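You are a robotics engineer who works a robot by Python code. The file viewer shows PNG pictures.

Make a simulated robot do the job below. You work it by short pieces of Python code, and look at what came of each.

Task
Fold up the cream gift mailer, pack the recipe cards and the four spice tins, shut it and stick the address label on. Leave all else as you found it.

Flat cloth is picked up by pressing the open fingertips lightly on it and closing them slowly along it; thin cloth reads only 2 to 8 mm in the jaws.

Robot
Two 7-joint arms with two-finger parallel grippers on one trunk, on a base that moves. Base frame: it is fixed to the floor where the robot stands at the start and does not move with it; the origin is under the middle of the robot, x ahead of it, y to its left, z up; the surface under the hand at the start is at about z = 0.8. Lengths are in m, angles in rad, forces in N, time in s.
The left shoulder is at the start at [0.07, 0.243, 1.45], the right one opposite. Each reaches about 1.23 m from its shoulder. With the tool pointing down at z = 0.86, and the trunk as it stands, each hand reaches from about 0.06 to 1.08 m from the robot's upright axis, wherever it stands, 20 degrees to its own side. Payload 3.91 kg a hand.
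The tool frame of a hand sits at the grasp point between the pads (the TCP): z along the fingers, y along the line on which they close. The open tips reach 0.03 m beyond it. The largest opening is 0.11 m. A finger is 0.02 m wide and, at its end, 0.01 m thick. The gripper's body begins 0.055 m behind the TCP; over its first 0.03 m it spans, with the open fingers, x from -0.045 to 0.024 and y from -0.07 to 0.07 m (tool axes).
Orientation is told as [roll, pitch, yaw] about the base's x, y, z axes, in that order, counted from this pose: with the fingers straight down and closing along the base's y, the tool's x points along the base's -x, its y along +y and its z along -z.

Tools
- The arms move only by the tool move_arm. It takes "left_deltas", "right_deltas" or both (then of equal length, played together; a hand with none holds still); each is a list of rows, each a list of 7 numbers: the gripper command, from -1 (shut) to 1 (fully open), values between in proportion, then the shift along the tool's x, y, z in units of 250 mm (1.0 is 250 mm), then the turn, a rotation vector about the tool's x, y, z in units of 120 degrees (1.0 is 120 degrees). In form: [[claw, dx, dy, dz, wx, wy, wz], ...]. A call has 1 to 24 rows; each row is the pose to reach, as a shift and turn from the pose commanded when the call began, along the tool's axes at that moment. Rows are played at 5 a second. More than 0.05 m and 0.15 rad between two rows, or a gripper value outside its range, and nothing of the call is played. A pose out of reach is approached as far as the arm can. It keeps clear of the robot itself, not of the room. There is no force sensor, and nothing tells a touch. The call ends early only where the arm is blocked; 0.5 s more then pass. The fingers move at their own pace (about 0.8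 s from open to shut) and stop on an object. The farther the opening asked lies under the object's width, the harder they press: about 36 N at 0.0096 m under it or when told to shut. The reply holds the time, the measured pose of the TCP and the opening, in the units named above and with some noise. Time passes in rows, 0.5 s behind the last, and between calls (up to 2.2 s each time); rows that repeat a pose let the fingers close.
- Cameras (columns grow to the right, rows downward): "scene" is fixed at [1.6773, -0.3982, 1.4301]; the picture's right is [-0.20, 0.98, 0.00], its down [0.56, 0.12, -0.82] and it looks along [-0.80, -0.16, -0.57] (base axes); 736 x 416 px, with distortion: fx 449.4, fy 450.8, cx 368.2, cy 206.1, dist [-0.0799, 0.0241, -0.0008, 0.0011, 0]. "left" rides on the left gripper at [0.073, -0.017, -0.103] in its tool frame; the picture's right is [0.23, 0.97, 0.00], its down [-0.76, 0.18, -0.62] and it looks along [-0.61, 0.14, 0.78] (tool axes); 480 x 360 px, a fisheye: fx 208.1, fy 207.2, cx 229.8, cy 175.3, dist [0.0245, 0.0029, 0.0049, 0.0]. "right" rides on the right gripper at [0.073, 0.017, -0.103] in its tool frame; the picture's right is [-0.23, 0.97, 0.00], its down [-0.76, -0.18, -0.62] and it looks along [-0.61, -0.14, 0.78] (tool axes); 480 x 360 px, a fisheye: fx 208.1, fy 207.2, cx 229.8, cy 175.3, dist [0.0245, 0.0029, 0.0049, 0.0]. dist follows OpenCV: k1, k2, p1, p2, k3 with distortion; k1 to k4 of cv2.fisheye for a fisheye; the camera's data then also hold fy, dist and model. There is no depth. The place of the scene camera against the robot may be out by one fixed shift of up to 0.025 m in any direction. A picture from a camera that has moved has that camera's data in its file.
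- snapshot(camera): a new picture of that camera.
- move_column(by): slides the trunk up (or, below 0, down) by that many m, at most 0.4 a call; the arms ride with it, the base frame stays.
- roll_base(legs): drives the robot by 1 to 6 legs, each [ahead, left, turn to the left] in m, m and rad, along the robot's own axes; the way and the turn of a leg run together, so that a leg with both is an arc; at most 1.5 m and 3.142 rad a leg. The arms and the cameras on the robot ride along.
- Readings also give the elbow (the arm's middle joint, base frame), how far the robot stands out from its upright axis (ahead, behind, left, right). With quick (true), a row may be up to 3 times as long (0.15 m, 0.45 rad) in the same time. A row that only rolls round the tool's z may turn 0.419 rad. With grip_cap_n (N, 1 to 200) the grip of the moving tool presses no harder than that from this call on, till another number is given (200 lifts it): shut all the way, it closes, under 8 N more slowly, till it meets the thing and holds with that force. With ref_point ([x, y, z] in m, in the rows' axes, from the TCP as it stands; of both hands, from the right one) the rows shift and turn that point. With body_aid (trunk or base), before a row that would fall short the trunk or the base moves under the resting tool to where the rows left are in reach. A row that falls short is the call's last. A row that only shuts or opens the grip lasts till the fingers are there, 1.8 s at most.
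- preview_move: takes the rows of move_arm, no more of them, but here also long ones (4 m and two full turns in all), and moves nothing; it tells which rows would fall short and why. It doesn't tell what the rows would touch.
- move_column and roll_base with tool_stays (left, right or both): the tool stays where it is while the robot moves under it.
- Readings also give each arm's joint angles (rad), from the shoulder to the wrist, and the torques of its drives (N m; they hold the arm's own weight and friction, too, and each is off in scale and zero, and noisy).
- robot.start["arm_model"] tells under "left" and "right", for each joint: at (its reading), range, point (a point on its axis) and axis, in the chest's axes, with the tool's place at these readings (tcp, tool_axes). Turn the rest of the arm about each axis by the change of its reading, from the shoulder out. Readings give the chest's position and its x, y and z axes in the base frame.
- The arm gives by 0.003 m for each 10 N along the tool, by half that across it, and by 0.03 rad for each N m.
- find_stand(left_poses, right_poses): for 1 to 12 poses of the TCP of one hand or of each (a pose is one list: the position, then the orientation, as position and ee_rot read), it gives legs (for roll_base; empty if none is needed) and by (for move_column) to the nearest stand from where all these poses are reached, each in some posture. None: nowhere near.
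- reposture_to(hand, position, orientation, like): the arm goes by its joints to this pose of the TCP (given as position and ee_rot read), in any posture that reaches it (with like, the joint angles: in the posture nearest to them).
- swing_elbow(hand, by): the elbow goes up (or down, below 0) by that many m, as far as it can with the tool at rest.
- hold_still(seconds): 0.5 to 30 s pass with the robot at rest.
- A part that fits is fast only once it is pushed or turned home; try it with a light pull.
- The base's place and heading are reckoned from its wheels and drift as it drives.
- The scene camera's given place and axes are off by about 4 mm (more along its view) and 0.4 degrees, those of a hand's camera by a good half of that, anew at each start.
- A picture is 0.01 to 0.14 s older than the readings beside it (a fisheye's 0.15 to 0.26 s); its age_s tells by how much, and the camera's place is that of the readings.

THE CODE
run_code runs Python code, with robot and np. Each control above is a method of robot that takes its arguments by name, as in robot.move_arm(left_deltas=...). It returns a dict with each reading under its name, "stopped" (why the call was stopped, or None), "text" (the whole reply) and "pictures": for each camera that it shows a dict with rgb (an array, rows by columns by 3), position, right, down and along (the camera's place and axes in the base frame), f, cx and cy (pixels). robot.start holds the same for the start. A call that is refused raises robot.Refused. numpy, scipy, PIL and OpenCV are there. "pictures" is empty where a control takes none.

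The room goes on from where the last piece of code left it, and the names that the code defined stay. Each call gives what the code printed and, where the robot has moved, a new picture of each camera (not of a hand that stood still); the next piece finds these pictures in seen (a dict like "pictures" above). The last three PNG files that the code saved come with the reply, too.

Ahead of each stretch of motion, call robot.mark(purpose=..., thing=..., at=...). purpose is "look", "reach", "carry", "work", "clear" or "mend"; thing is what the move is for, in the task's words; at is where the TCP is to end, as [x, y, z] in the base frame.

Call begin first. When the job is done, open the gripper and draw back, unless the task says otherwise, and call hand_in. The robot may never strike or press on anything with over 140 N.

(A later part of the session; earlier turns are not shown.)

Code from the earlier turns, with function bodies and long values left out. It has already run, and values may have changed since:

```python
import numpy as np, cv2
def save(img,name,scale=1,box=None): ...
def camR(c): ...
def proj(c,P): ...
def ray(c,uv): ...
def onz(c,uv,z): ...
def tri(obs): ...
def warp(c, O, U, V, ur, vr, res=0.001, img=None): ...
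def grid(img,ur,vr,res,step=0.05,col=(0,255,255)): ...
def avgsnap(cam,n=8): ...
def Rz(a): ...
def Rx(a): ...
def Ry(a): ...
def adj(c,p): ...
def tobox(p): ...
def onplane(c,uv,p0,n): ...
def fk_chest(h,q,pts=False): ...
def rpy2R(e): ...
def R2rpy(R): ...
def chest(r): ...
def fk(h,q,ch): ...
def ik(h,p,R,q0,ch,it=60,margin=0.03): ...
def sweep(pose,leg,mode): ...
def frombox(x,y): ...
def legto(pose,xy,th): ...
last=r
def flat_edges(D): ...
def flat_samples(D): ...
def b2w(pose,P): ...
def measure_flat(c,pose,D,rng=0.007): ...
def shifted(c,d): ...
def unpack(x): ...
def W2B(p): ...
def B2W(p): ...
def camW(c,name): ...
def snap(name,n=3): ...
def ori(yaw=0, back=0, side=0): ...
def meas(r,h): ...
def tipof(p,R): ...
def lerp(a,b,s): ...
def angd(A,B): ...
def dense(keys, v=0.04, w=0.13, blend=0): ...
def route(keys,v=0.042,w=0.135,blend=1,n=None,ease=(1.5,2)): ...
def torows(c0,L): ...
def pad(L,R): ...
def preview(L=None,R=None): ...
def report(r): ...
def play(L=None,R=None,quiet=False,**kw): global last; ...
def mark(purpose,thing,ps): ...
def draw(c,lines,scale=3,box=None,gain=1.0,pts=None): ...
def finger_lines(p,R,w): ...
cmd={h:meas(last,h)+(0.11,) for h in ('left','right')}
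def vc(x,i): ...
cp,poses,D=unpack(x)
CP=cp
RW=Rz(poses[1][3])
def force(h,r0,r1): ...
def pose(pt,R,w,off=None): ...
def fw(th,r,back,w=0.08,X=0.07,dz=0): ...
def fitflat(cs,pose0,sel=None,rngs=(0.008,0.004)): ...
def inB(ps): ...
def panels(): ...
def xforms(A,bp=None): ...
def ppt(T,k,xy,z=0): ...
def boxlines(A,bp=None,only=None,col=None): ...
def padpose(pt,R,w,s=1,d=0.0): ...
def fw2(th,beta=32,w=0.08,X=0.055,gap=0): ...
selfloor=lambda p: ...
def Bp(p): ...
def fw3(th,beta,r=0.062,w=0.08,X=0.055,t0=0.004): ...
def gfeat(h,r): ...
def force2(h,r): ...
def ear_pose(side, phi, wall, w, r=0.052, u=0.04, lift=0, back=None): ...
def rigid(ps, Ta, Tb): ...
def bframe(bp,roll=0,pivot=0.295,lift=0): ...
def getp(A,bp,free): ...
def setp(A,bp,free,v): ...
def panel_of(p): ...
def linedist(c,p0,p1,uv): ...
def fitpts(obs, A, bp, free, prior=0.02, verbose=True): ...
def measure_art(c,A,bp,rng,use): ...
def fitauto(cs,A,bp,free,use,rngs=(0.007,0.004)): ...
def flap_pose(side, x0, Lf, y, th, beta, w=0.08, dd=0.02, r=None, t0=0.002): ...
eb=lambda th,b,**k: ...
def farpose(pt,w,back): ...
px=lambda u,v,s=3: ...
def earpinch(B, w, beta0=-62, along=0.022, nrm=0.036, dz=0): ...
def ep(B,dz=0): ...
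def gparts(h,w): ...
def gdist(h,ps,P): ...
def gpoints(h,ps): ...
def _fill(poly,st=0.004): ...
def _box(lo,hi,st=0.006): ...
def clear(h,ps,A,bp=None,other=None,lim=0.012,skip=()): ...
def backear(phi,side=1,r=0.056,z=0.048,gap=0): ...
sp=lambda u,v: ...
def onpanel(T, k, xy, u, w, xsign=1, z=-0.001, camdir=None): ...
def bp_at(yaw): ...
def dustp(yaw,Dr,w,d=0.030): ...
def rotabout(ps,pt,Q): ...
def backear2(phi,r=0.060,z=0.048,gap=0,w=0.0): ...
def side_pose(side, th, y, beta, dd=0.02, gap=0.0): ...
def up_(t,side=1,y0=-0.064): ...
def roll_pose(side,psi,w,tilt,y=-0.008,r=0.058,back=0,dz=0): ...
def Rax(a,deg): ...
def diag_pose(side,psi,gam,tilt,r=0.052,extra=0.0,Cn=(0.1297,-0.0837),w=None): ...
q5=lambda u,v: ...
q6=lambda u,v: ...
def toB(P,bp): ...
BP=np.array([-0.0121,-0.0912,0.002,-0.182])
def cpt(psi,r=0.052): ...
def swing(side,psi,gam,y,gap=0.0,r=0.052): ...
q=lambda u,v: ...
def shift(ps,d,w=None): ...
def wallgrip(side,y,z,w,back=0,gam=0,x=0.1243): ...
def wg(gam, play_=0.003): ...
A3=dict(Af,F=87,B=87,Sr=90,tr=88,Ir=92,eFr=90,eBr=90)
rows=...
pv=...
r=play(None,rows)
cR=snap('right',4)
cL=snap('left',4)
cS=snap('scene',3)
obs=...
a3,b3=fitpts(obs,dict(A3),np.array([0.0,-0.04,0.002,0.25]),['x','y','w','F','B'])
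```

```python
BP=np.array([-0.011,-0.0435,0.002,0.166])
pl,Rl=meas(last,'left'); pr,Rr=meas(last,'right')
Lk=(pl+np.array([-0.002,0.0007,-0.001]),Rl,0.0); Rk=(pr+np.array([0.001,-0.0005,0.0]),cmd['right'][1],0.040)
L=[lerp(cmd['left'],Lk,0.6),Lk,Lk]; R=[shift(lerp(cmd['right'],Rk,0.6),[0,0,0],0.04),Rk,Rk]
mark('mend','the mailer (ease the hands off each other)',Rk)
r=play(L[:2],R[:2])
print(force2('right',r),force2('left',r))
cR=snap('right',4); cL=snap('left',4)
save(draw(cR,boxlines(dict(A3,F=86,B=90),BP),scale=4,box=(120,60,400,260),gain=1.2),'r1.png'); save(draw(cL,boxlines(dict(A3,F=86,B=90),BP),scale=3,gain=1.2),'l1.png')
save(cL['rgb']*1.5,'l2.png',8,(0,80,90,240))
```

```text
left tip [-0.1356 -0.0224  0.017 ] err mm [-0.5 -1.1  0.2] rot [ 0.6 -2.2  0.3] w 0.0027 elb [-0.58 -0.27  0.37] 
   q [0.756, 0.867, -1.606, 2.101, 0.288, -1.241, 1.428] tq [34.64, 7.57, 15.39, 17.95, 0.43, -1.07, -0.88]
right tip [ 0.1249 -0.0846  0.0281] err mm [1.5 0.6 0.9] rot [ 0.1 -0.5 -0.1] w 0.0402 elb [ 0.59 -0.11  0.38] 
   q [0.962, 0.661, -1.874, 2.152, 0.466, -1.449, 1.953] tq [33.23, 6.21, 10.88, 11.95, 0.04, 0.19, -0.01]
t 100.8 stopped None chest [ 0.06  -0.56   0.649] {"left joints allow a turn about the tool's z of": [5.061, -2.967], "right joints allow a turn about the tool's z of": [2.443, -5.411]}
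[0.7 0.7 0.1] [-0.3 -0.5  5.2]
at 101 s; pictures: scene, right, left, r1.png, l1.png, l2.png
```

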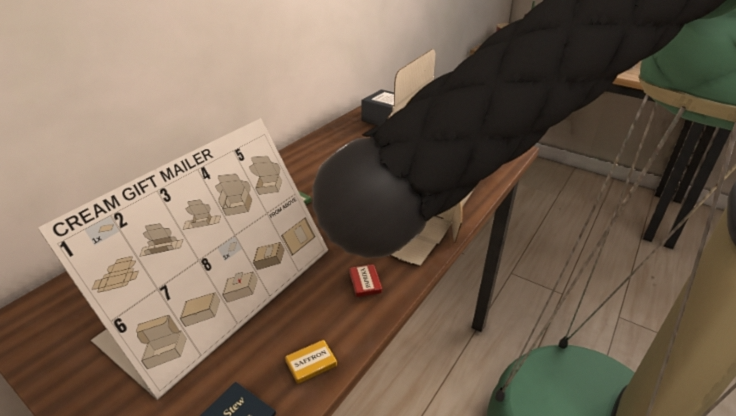

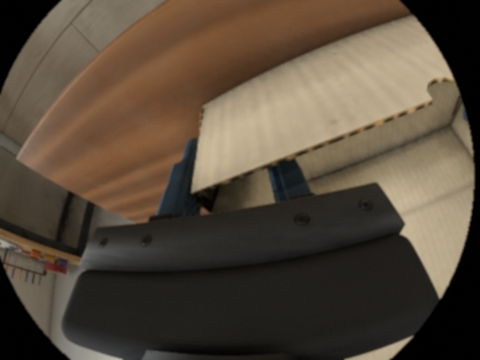

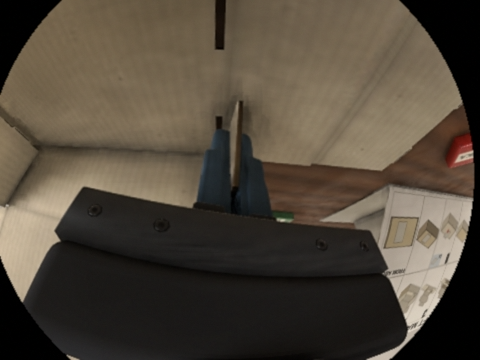

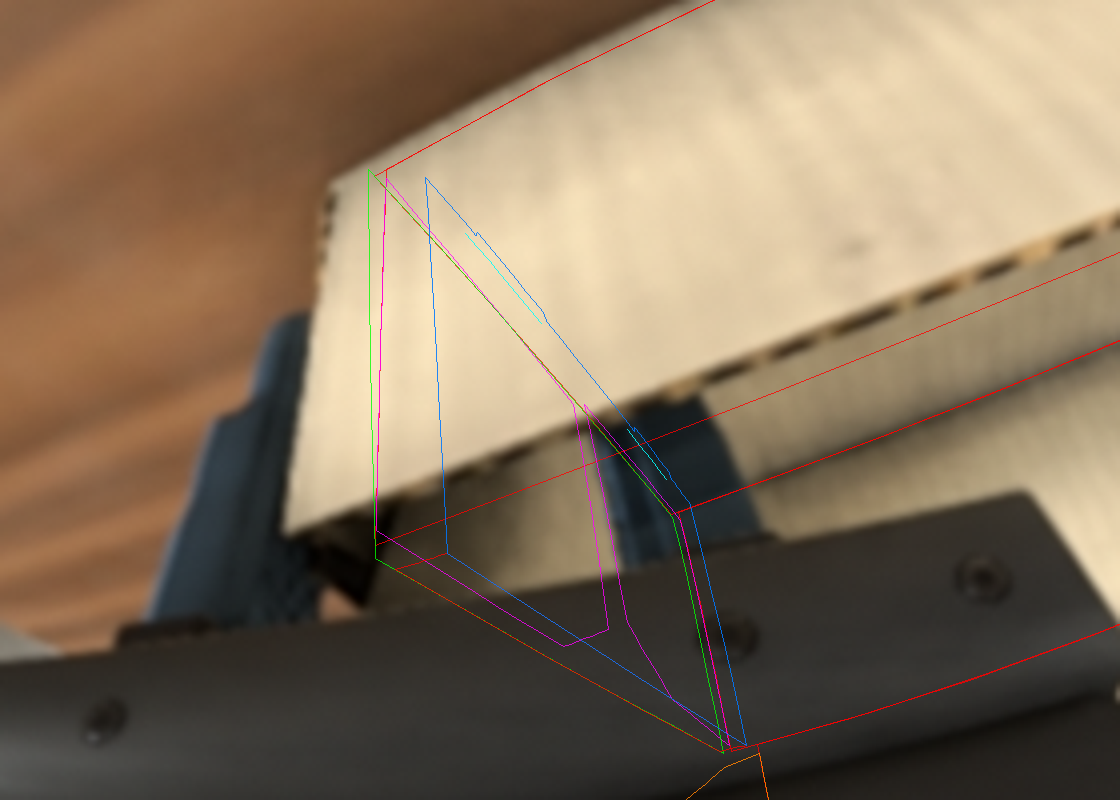

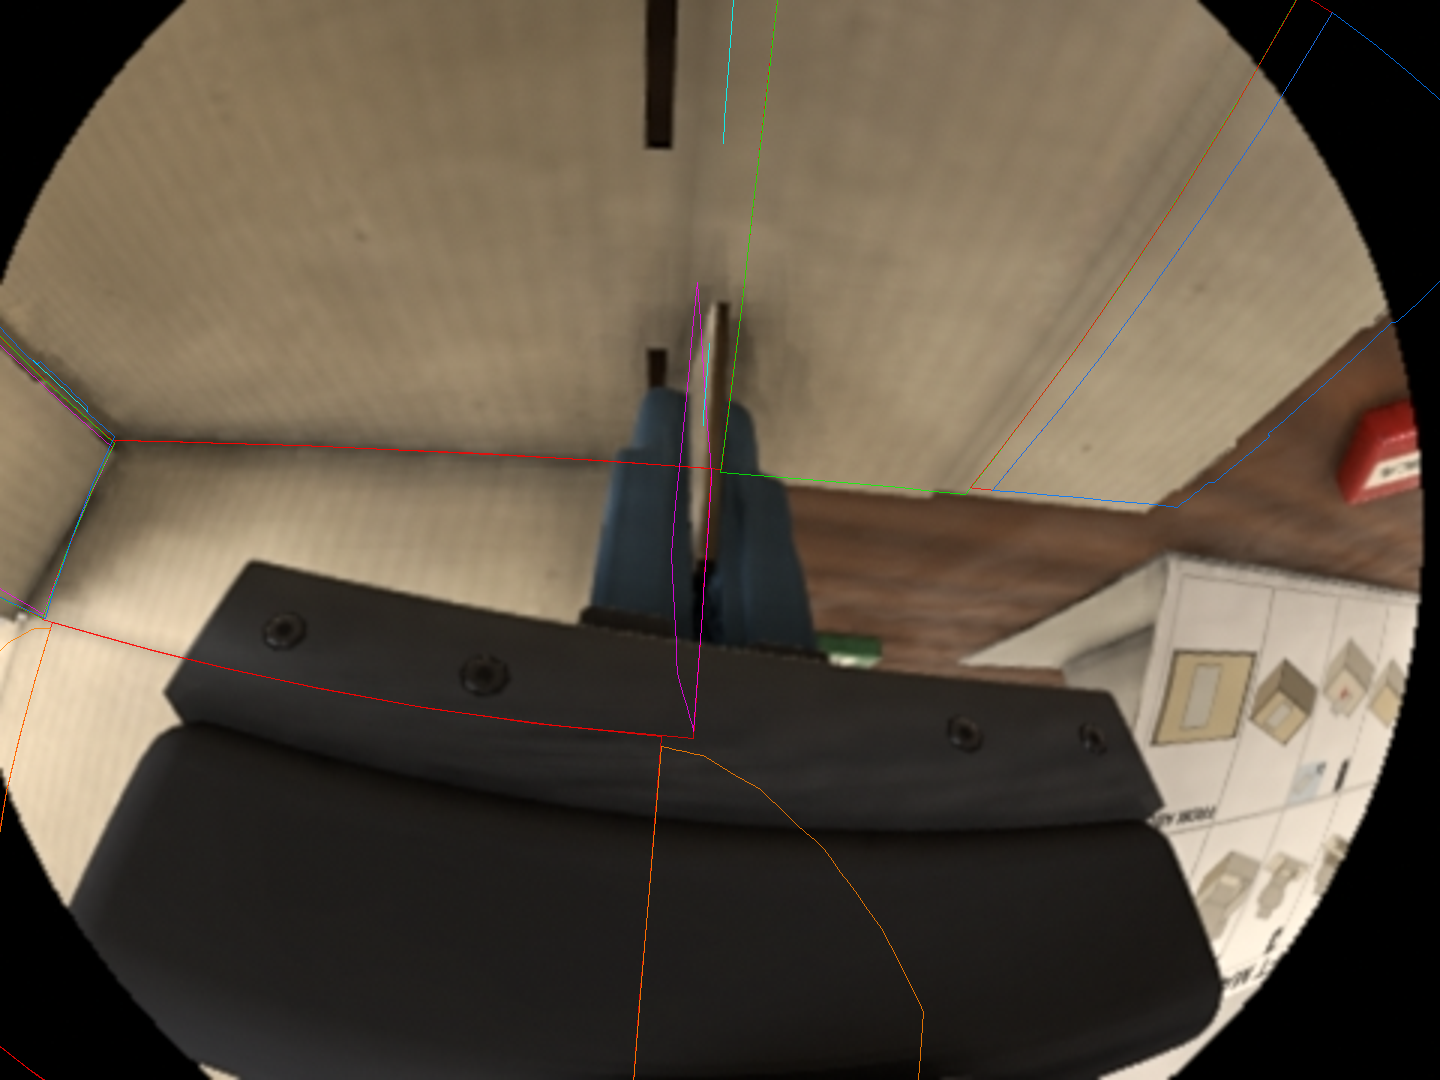

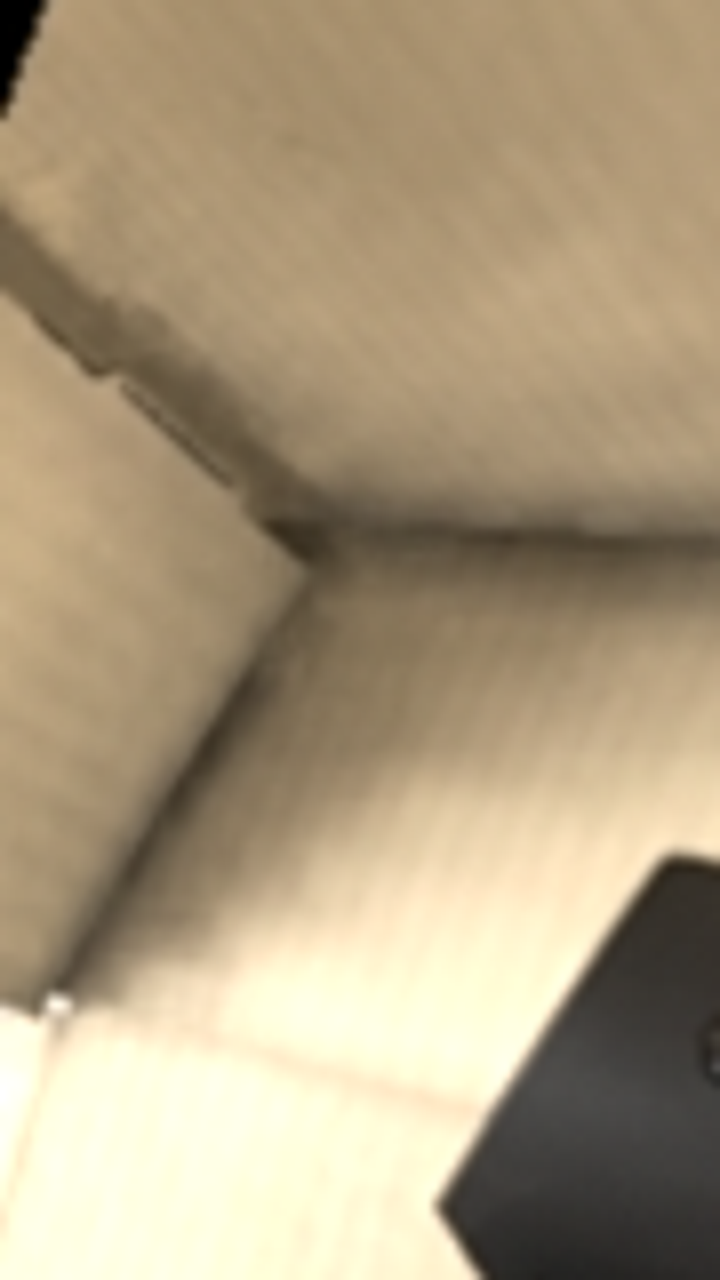

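```python
save(cL['rgb']*1.3,'l0.png',3)
save(cR['rgb']*1.2,'r0.png',3)
save(cR['rgb']*2.2,'r2.png',10,(170,150,300,230))
```

```text
at 101 s; pictures: l0.png, r0.png, r2.png
```

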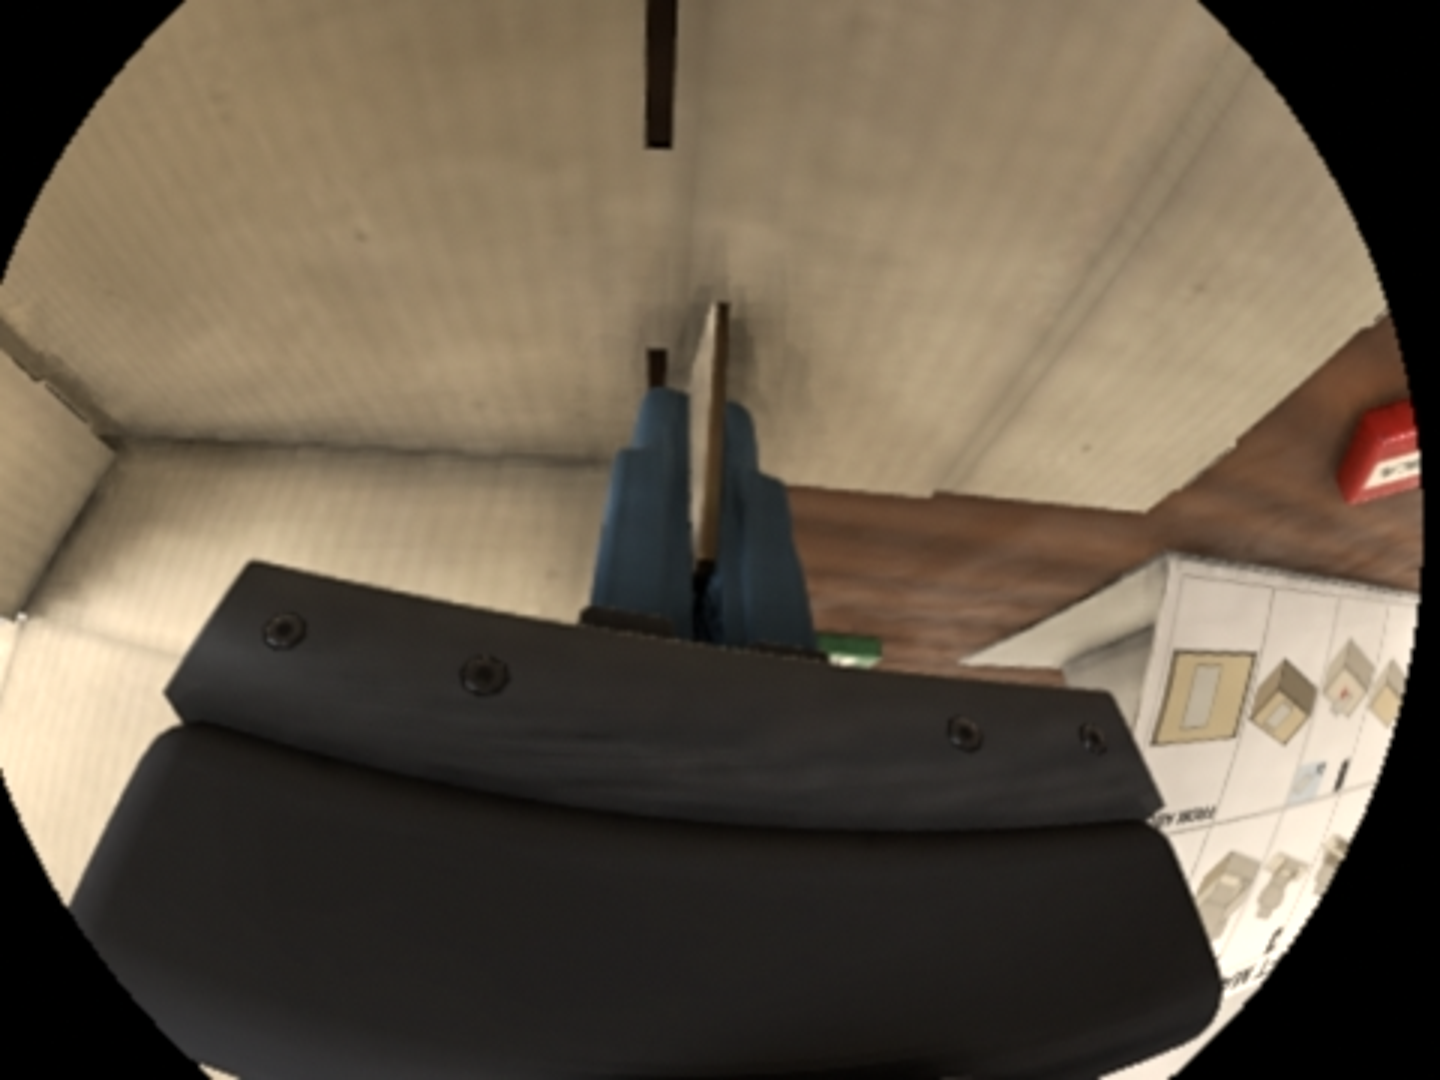

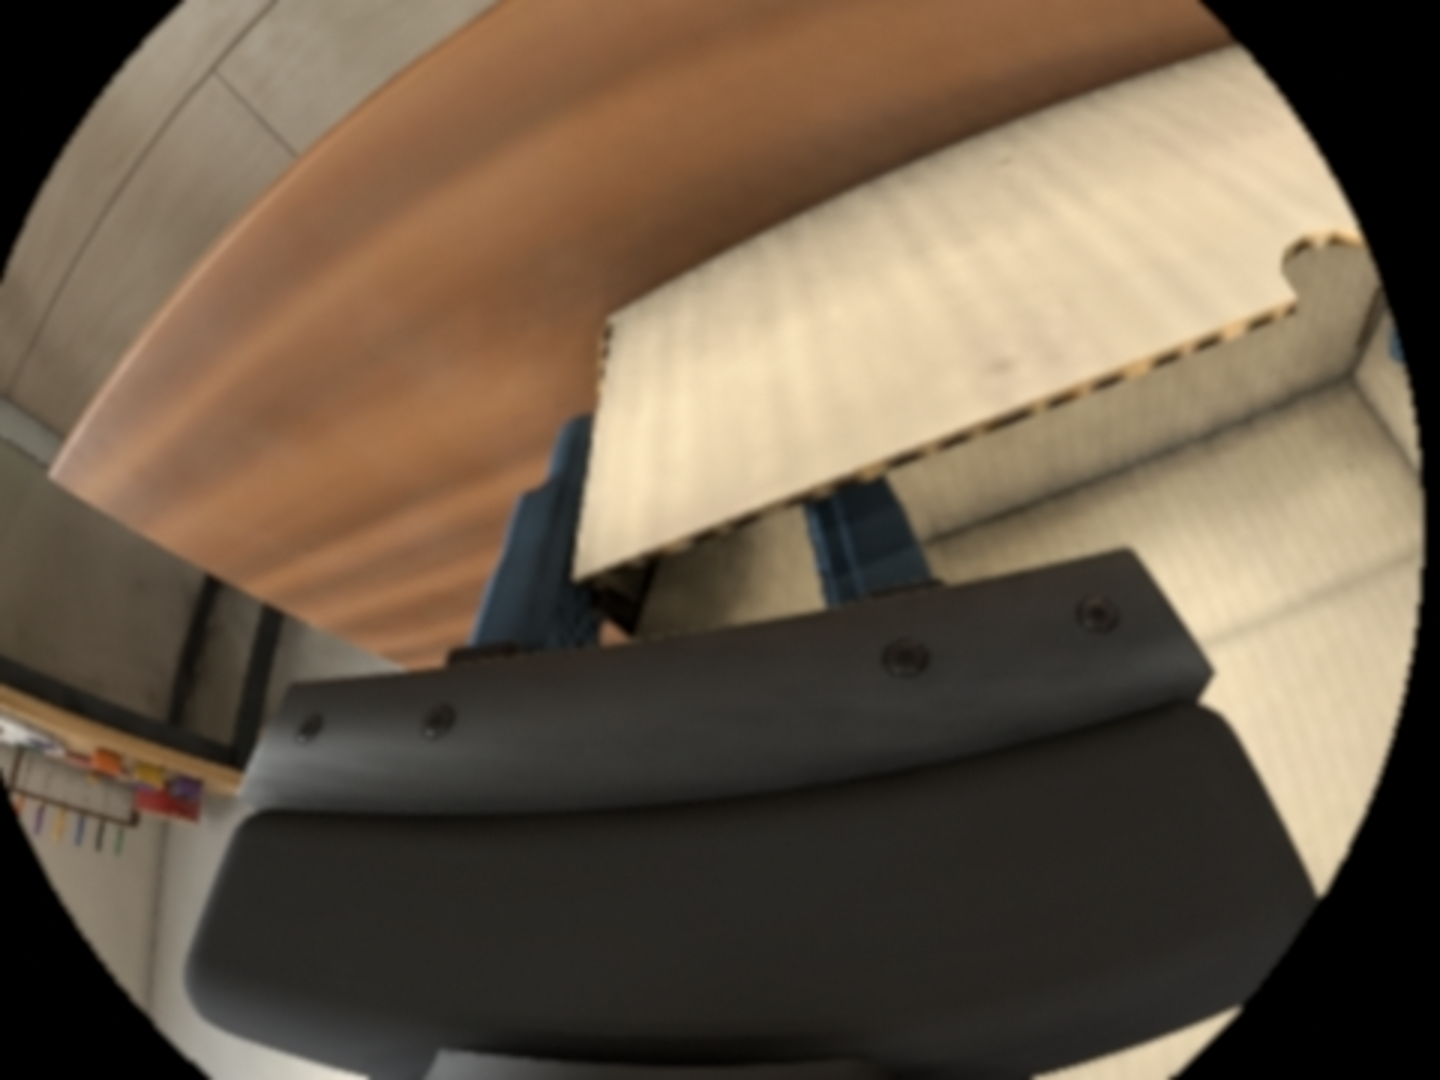

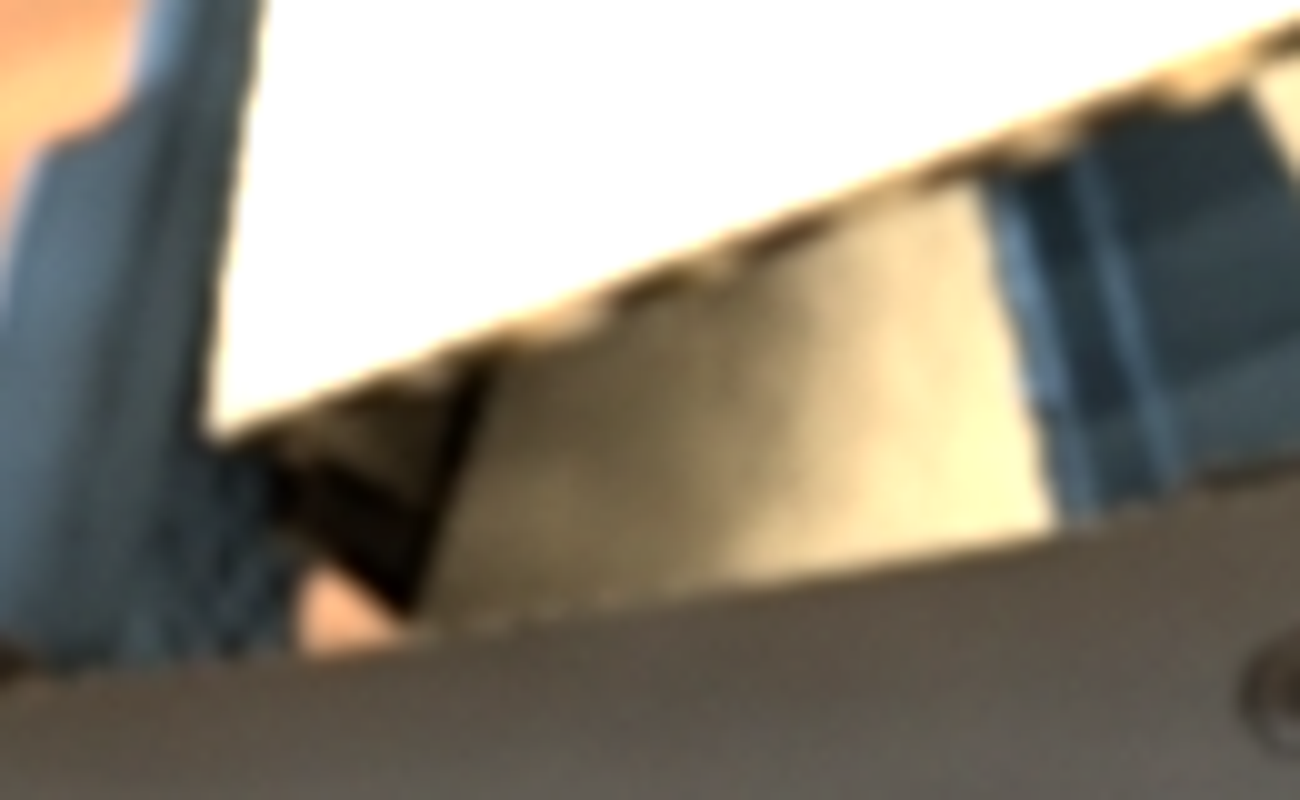

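```python
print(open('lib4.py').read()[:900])
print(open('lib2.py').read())
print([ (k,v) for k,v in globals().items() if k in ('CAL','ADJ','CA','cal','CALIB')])
def fl(h,w=None,dy=0):
    p,R=meas(last,h); return finger_lines(p+dy*R[:,1],R,(last[h+'_grip_width'] if w is None else w))
save(draw(cR,fl('right'),scale=8,box=(140,110,330,240),gain=2),'r1.png')
save(draw(cL,fl('left'),scale=8,box=(180,100,300,230),gain=2),'l1.png')
for h,c in (('left',cL),('right',cR)):
    p,R=meas(last,h); print(h,'cal',((c['position']-p)@R).round(4),(camR(c)@R).round(4)); cw=c['raw']; print('raw',((B2W(cw['position'])-p)@R).round(4),(camR(cw)@RW@R).round(4))
```

```text
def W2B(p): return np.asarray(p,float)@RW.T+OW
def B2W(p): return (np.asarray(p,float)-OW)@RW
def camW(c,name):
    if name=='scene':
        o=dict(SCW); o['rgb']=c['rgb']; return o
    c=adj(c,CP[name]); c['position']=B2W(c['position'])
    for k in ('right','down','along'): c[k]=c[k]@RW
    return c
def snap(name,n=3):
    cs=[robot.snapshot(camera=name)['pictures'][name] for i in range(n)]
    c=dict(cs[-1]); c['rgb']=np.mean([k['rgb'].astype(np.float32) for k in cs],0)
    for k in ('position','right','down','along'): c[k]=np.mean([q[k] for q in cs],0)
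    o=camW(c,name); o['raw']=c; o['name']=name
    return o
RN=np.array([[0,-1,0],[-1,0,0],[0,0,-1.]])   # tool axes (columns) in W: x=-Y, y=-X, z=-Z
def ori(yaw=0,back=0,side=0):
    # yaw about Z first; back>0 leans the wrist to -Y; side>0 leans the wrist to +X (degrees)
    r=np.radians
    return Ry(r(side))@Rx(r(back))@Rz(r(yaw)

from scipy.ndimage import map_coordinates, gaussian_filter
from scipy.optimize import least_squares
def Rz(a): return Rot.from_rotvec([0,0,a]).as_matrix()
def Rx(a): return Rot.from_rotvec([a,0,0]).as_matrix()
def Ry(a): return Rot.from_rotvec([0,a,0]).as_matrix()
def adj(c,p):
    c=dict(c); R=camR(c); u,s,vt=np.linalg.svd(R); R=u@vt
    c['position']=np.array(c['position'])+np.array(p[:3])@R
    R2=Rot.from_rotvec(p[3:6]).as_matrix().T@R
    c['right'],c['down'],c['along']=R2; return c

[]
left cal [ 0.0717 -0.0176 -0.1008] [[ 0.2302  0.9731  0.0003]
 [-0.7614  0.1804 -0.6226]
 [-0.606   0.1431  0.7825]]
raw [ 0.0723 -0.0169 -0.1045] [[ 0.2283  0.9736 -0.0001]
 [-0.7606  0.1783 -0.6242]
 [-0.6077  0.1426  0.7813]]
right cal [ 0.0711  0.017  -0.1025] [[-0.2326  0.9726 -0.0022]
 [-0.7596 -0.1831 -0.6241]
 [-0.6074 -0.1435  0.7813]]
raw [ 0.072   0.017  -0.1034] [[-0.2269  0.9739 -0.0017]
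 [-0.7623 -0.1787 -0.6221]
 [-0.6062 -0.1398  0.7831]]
at 101 s; pictures: r1.png, l1.png
```

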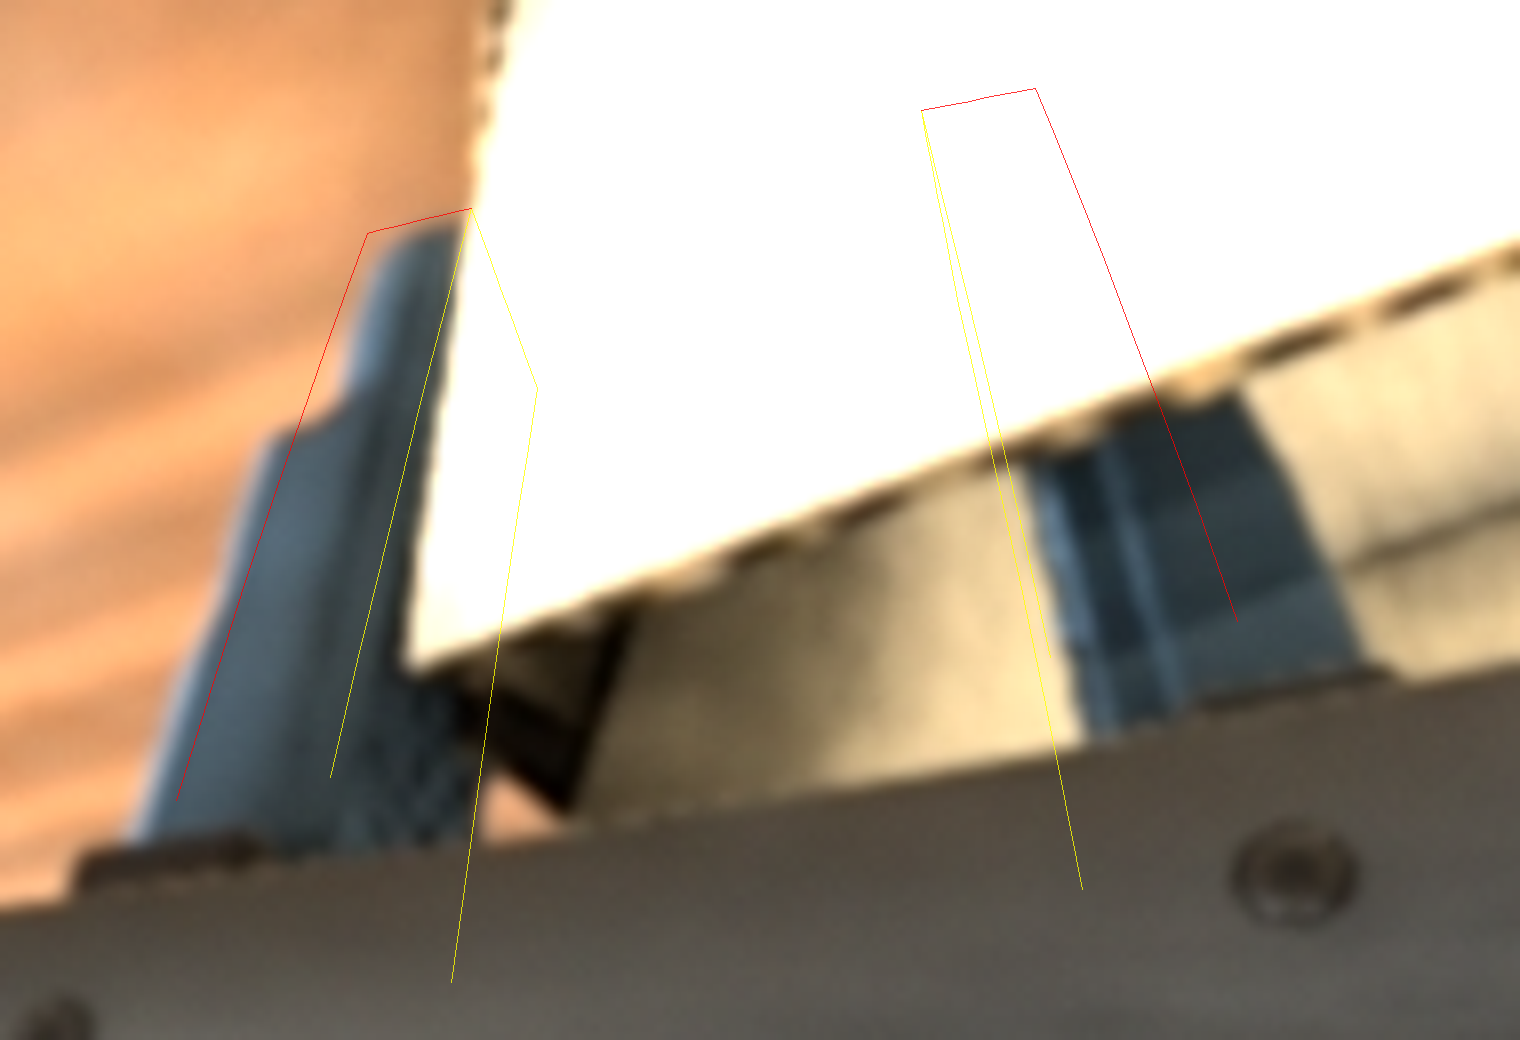

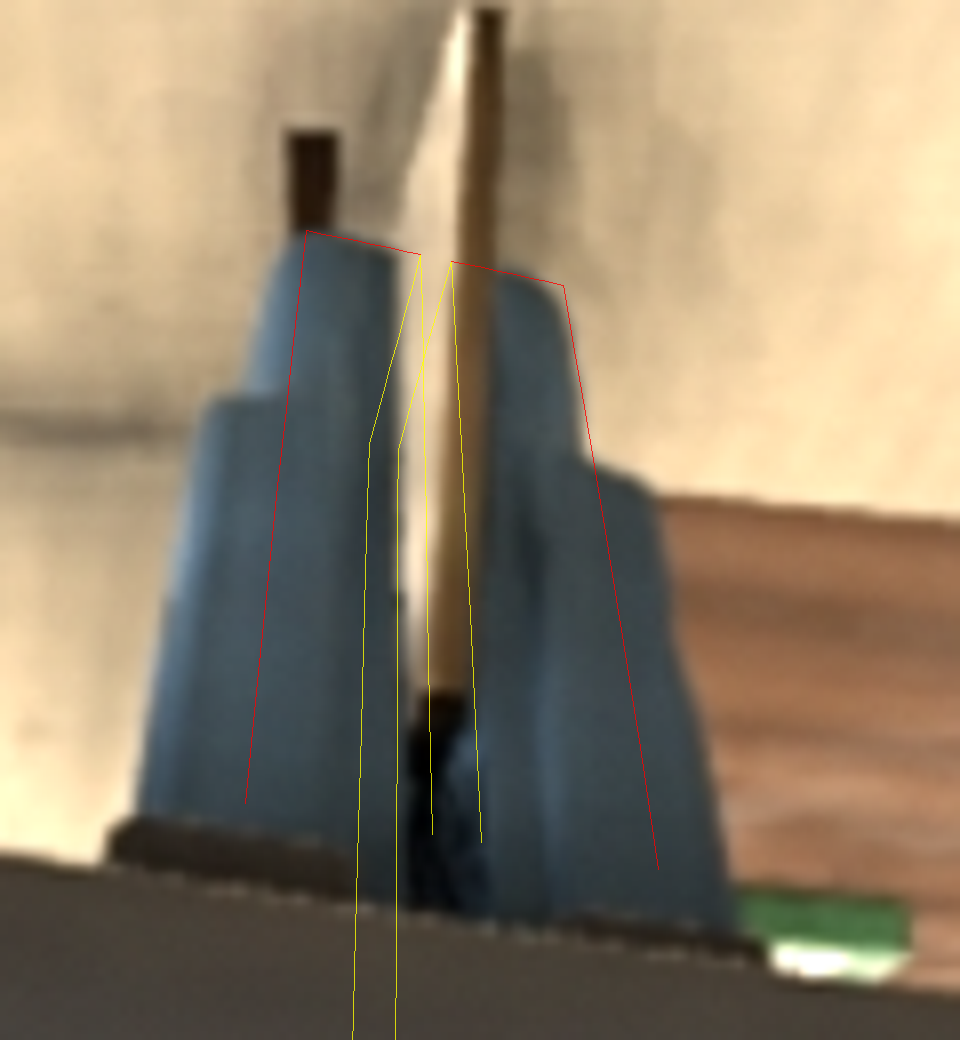

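```python
CP_old={k:np.array(v) for k,v in CP.items()}
CP['right']=np.array(CP['right'],float); CP['right'][:3]+=-0.0025*np.array([0.9726,-0.1831,-0.1435])
cR=snap('right',4)
p8=lambda u,v:np.array([u/8-0.5,v/8+80-0.5]); p10=lambda u,v:np.array([u/10+170-0.5,v/10+150-0.5])
obs=[(cL,'floor',(-D['slx'],-0.026),px(658,148)),(cL,'floor',(-D['slx'],0.026),px(657,349)),(cL,'Il',(-D['si'],0.076),px(1146,512)),(cL,'Sl',(-D['so'],0.0832),px(934,498)),
 (cL,'floor',((0,0.080),(0.1,0.080)),p8(700,540)),(cL,'Ir',(D['si'],0.076),p8(312,568)),(cL,'Ir',(D['st'],0.079),p8(42,1012)),(cL,'lid',(0.117,D['bw']),p8(55,1020)),(cL,'Ir',(D['si']+0.002,0.028),p8(118,376)),
 (cR,'F',(D['wx'],-D['fy']),px(606,322)),(cR,'F',(D['wx'],-D['fw']),p10(222,445)),(cR,'F',(0.01,-D['fw']),px(1295,302)),(cR,'B',(-0.124,0.082),px(1350,376)),(cR,'floor',((0,0.080),(0.1,0.080)),px(950,538)),
 (cR,'F',((0,-D['fy']),(D['wx'],-D['fy'])),px(1235,44)),(cR,'B',((0,D['bw']),(0.1,D['bw'])),px(1300,602)),(cR,'Sr',(D['so'],-0.0832),p10(280,520)),(cR,'Ir',((D['st'],-0.079),(D['si'],-0.076)),p10(420,600)),(cR,'Ir',((D['st'],-0.079),(D['si'],-0.076)),p10(495,365))]
a5,b5=fitpts(obs,dict(A3,tr=65,Ir=105),BP+[0.008,0,0,0],['x','y','w','F','B','Sr','tr','Ir'])
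a6,b6=fitpts(obs,dict(A3,tr=65,Ir=105),BP+[0.008,0,0,0],['x','y','z','w','F','B','Sr','tr','Ir','rx','ry'])
save(draw(cR,boxlines(a6,b6),scale=3,gain=1.2),'r1.png'); save(draw(cL,boxlines(a6,b6),scale=3,gain=1.2),'l1.png')
for h in ('left','right'):
    p,R=meas(last,h); print(h,'tip in box',toB(tipof(p,R),b6), clear(h,(p,R,last[h+'_grip_width']),a6,b6))
```

```text
res [-1.3 -0.3 -0.7 -1.5 -0.5 -0.9 -3.2 -1.1 -0.3  0.3  0.5  0.3  0.7  0.5 -4.  -0.8 -0.7  4.3 -1.   0.5  1.4  5.1 -0.7 -0.3 -0.3 -1.8  1.6  0.3 -0.7  1.8 -0.6
 -0.4] [ 0.001  -0.0419  0.002   0.1501] {'F': 82.8, 'eFr': 90, 'eFl': -30, 'eBl': 95, 'B': 93.7, 'eBr': 90, 'Dr': 0, 'ry': 0, 'rx': 0, 'lid': 0.8, 'Sr': 89.2, 'tr': 52.1, 'Ir': 107.9}
res [-2.3 -0.4 -1.1 -0.9  0.6  0.1 -2.7  0.1  0.6  0.5  0.7  0.9  1.2  0.4 -3.8 -0.2 -0.8  4.6 -0.3  0.6  0.4  0.9 -0.5  0.4  0.4 -1.   1.5  0.8 -0.3 -0.3 -0.2
  0.4] [ 0.0013 -0.0411  0.0018  0.1565] {'F': 83.4, 'eFr': 90, 'eFl': -30, 'eBl': 95, 'B': 94.1, 'eBr': 90, 'Dr': 0, 'ry': 0.2, 'rx': 0.7, 'lid': 0.8, 'Sr': 89.8, 'tr': 53.1, 'Ir': 108.1}
left tip in box [[-0.1323  0.0397  0.0151]] ['floor/tip- 10', 'F/cam 9', 'eFl/cam 8', 'eBl/fin- -5', 'Sl/tip- 10']
right tip in box [[ 0.1153 -0.0623  0.0263]] ['F/fin- 1', 'eFr/fin- 1', 'Sr/fin- 1', 'tr/fin- 2', 'Ir/tip+ 4']
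at 101 s; pictures: r1.png, l1.png
```

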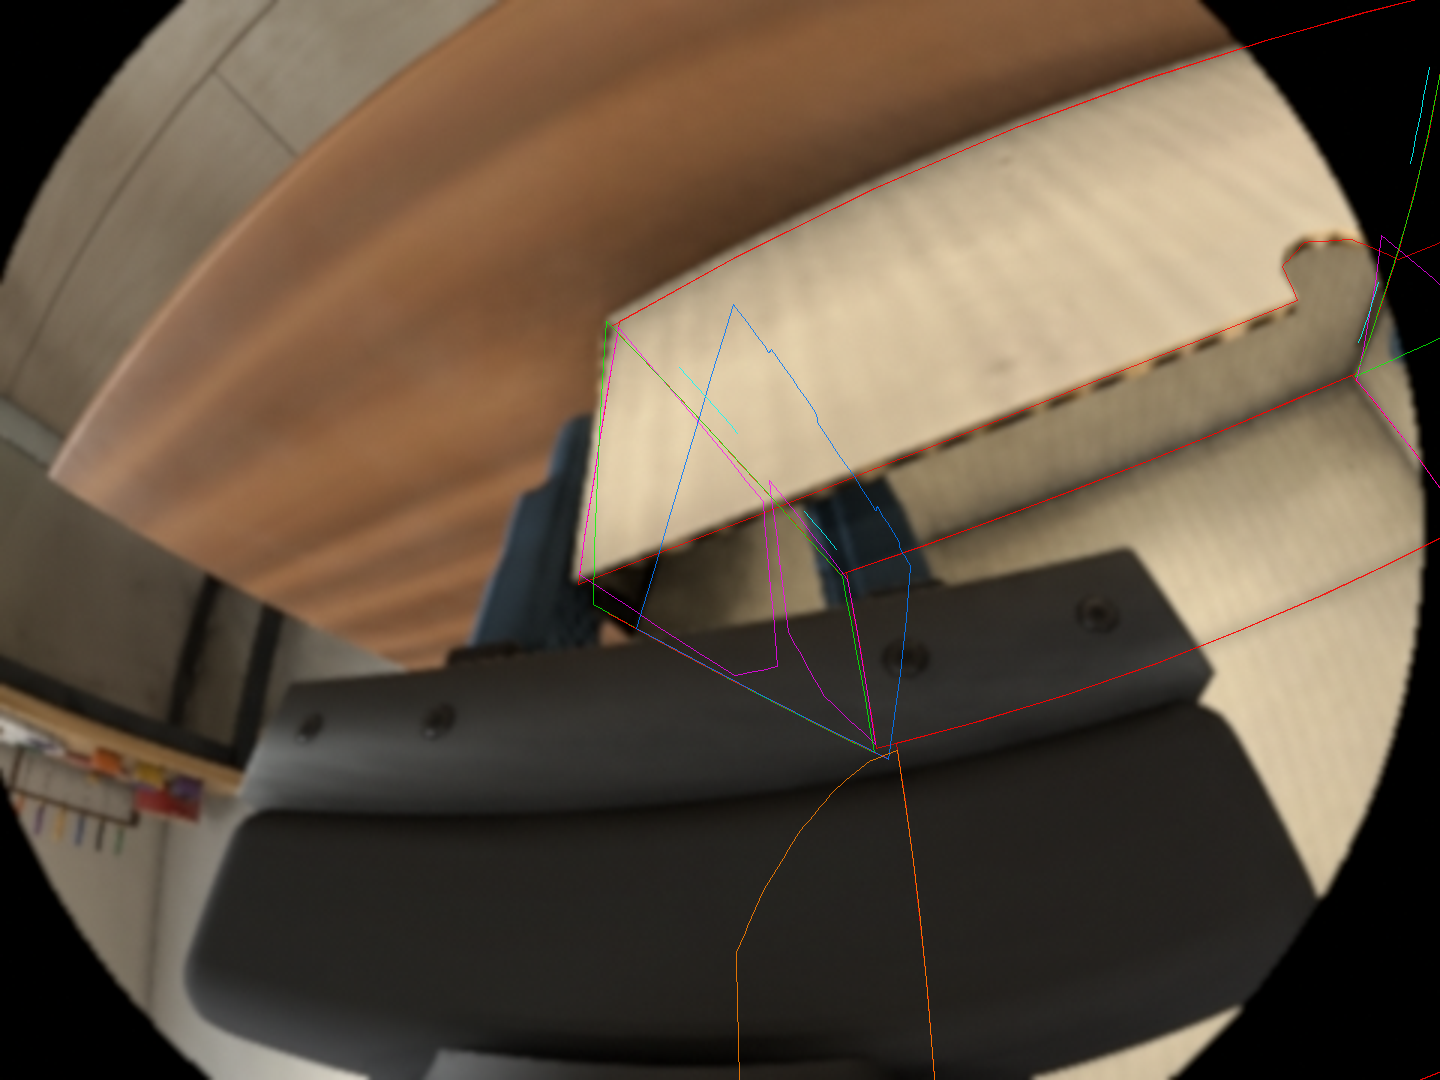

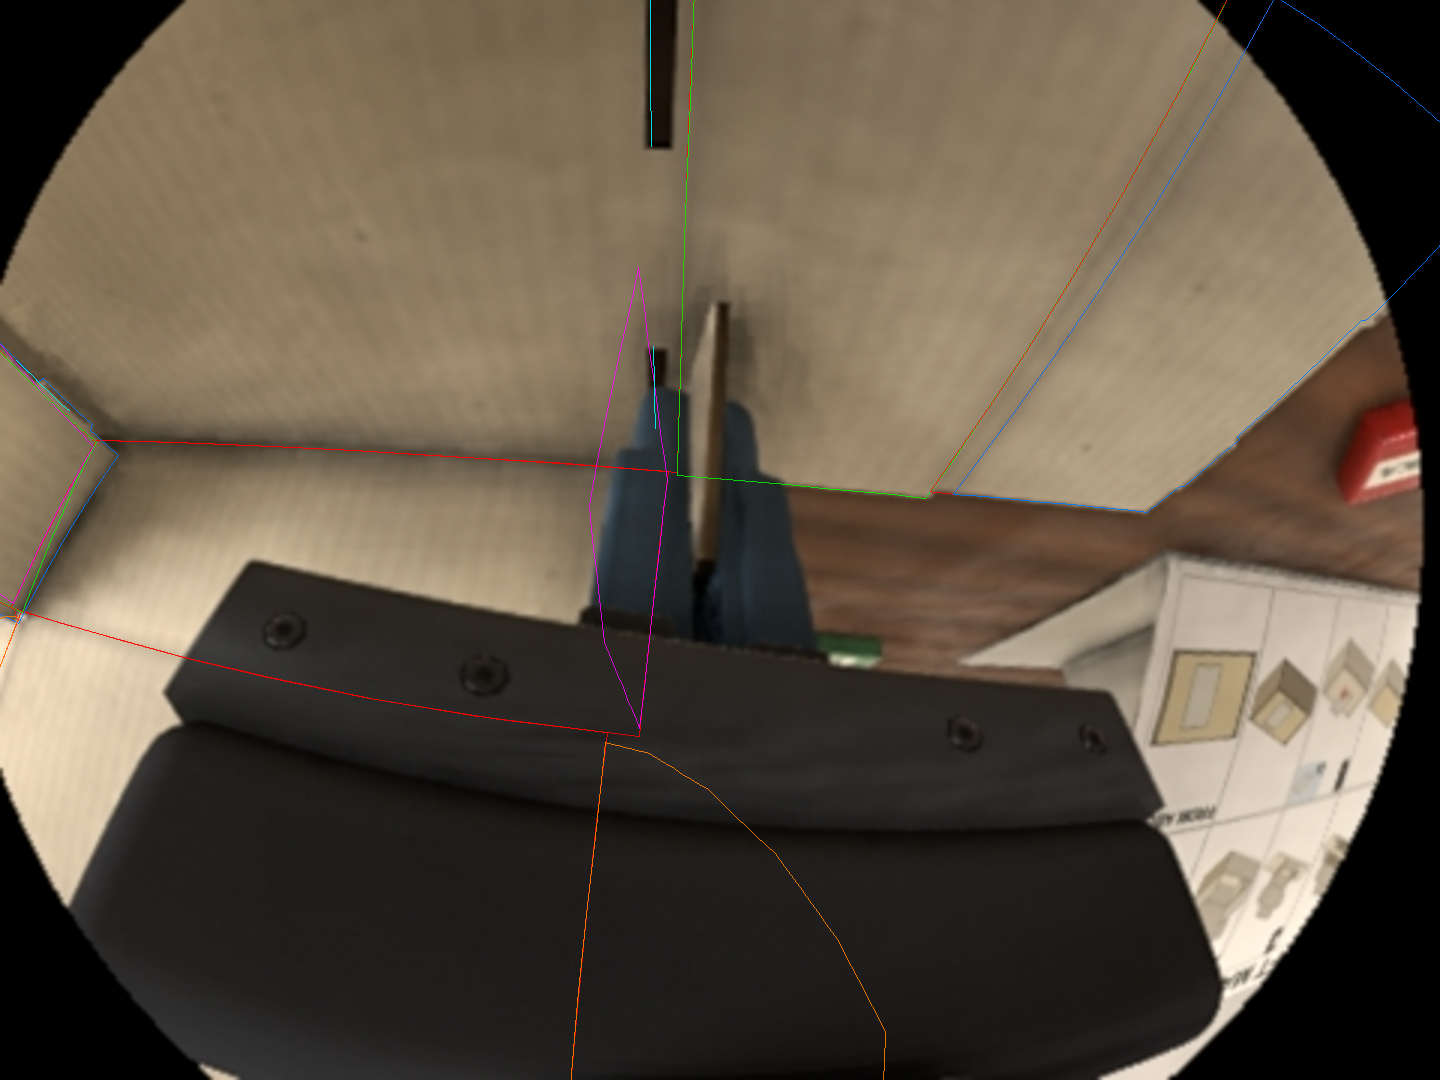

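```python
obs2=obs+[(cL,'eBl',(-D['ex'],0.0845),px(722,301)),(cL,'eBl',(-D['ex'],0.144),px(705,560))]
a7,b7=fitpts(obs2,dict(a5,eBl=82,B=88),b5,['x','y','w','F','B','Sr','tr','Ir','eBl'])
obs3=[o for o in obs2 if not (o[1] in('B','lid') and (np.ndim(o[2])==2 or o[2][1]>0.15))]
a8,b8=fitpts(obs3,dict(a5,eBl=82,B=88),b5,['x','y','w','F','B','Sr','tr','Ir','eBl'])
cS=snap('scene',3)
save(draw(cS,boxlines(a8,b8),scale=5,box=(330,30,560,290),gain=1.1),'s1.png')
save(draw(cL,boxlines(a8,b8),scale=3,gain=1.2),'l1.png')
```

```text
res [-1.3  0.  -0.9 -1.3 -0.9 -0.7 -3.6 -0.9 -0.4  0.3  0.5  0.1  0.6  3.2 -2.6 -0.8 -0.8  4.2 -1.2  0.4  1.3  5.3 -0.6 -0.4 -0.1 -1.9  1.7  1.2 -0.7  1.5 -0.6
 -0.4  0.2 -3.2 -0.   0.2] [ 0.0011 -0.0419  0.002   0.1483] {'F': 82.9, 'eFr': 90, 'eFl': -30, 'eBl': 82.0, 'B': 90.3, 'eBr': 90, 'Dr': 0, 'ry': 0, 'rx': 0, 'lid': 0.8, 'Sr': 89.3, 'tr': 52.3, 'Ir': 107.4}
res [-1.3  0.1 -0.7 -1.3 -0.6 -0.8 -3.3 -1.  -0.3  0.2  0.6  0.3  0.7 -0.8 -0.7  4.4 -0.9  0.5  1.4  5.2 -0.7 -0.3 -0.1 -1.8  1.8 -0.7  1.9 -0.6 -0.4  0.1 -3.1
 -0.   0.4] [ 0.001  -0.0417  0.002   0.1498] {'F': 82.7, 'eFr': 90, 'eFl': -30, 'eBl': 82.1, 'B': 90.2, 'eBr': 90, 'Dr': 0, 'ry': 0, 'rx': 0, 'lid': 0.8, 'Sr': 89.1, 'tr': 52.5, 'Ir': 107.7}
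at 101 s; pictures: s1.png, l1.png
```

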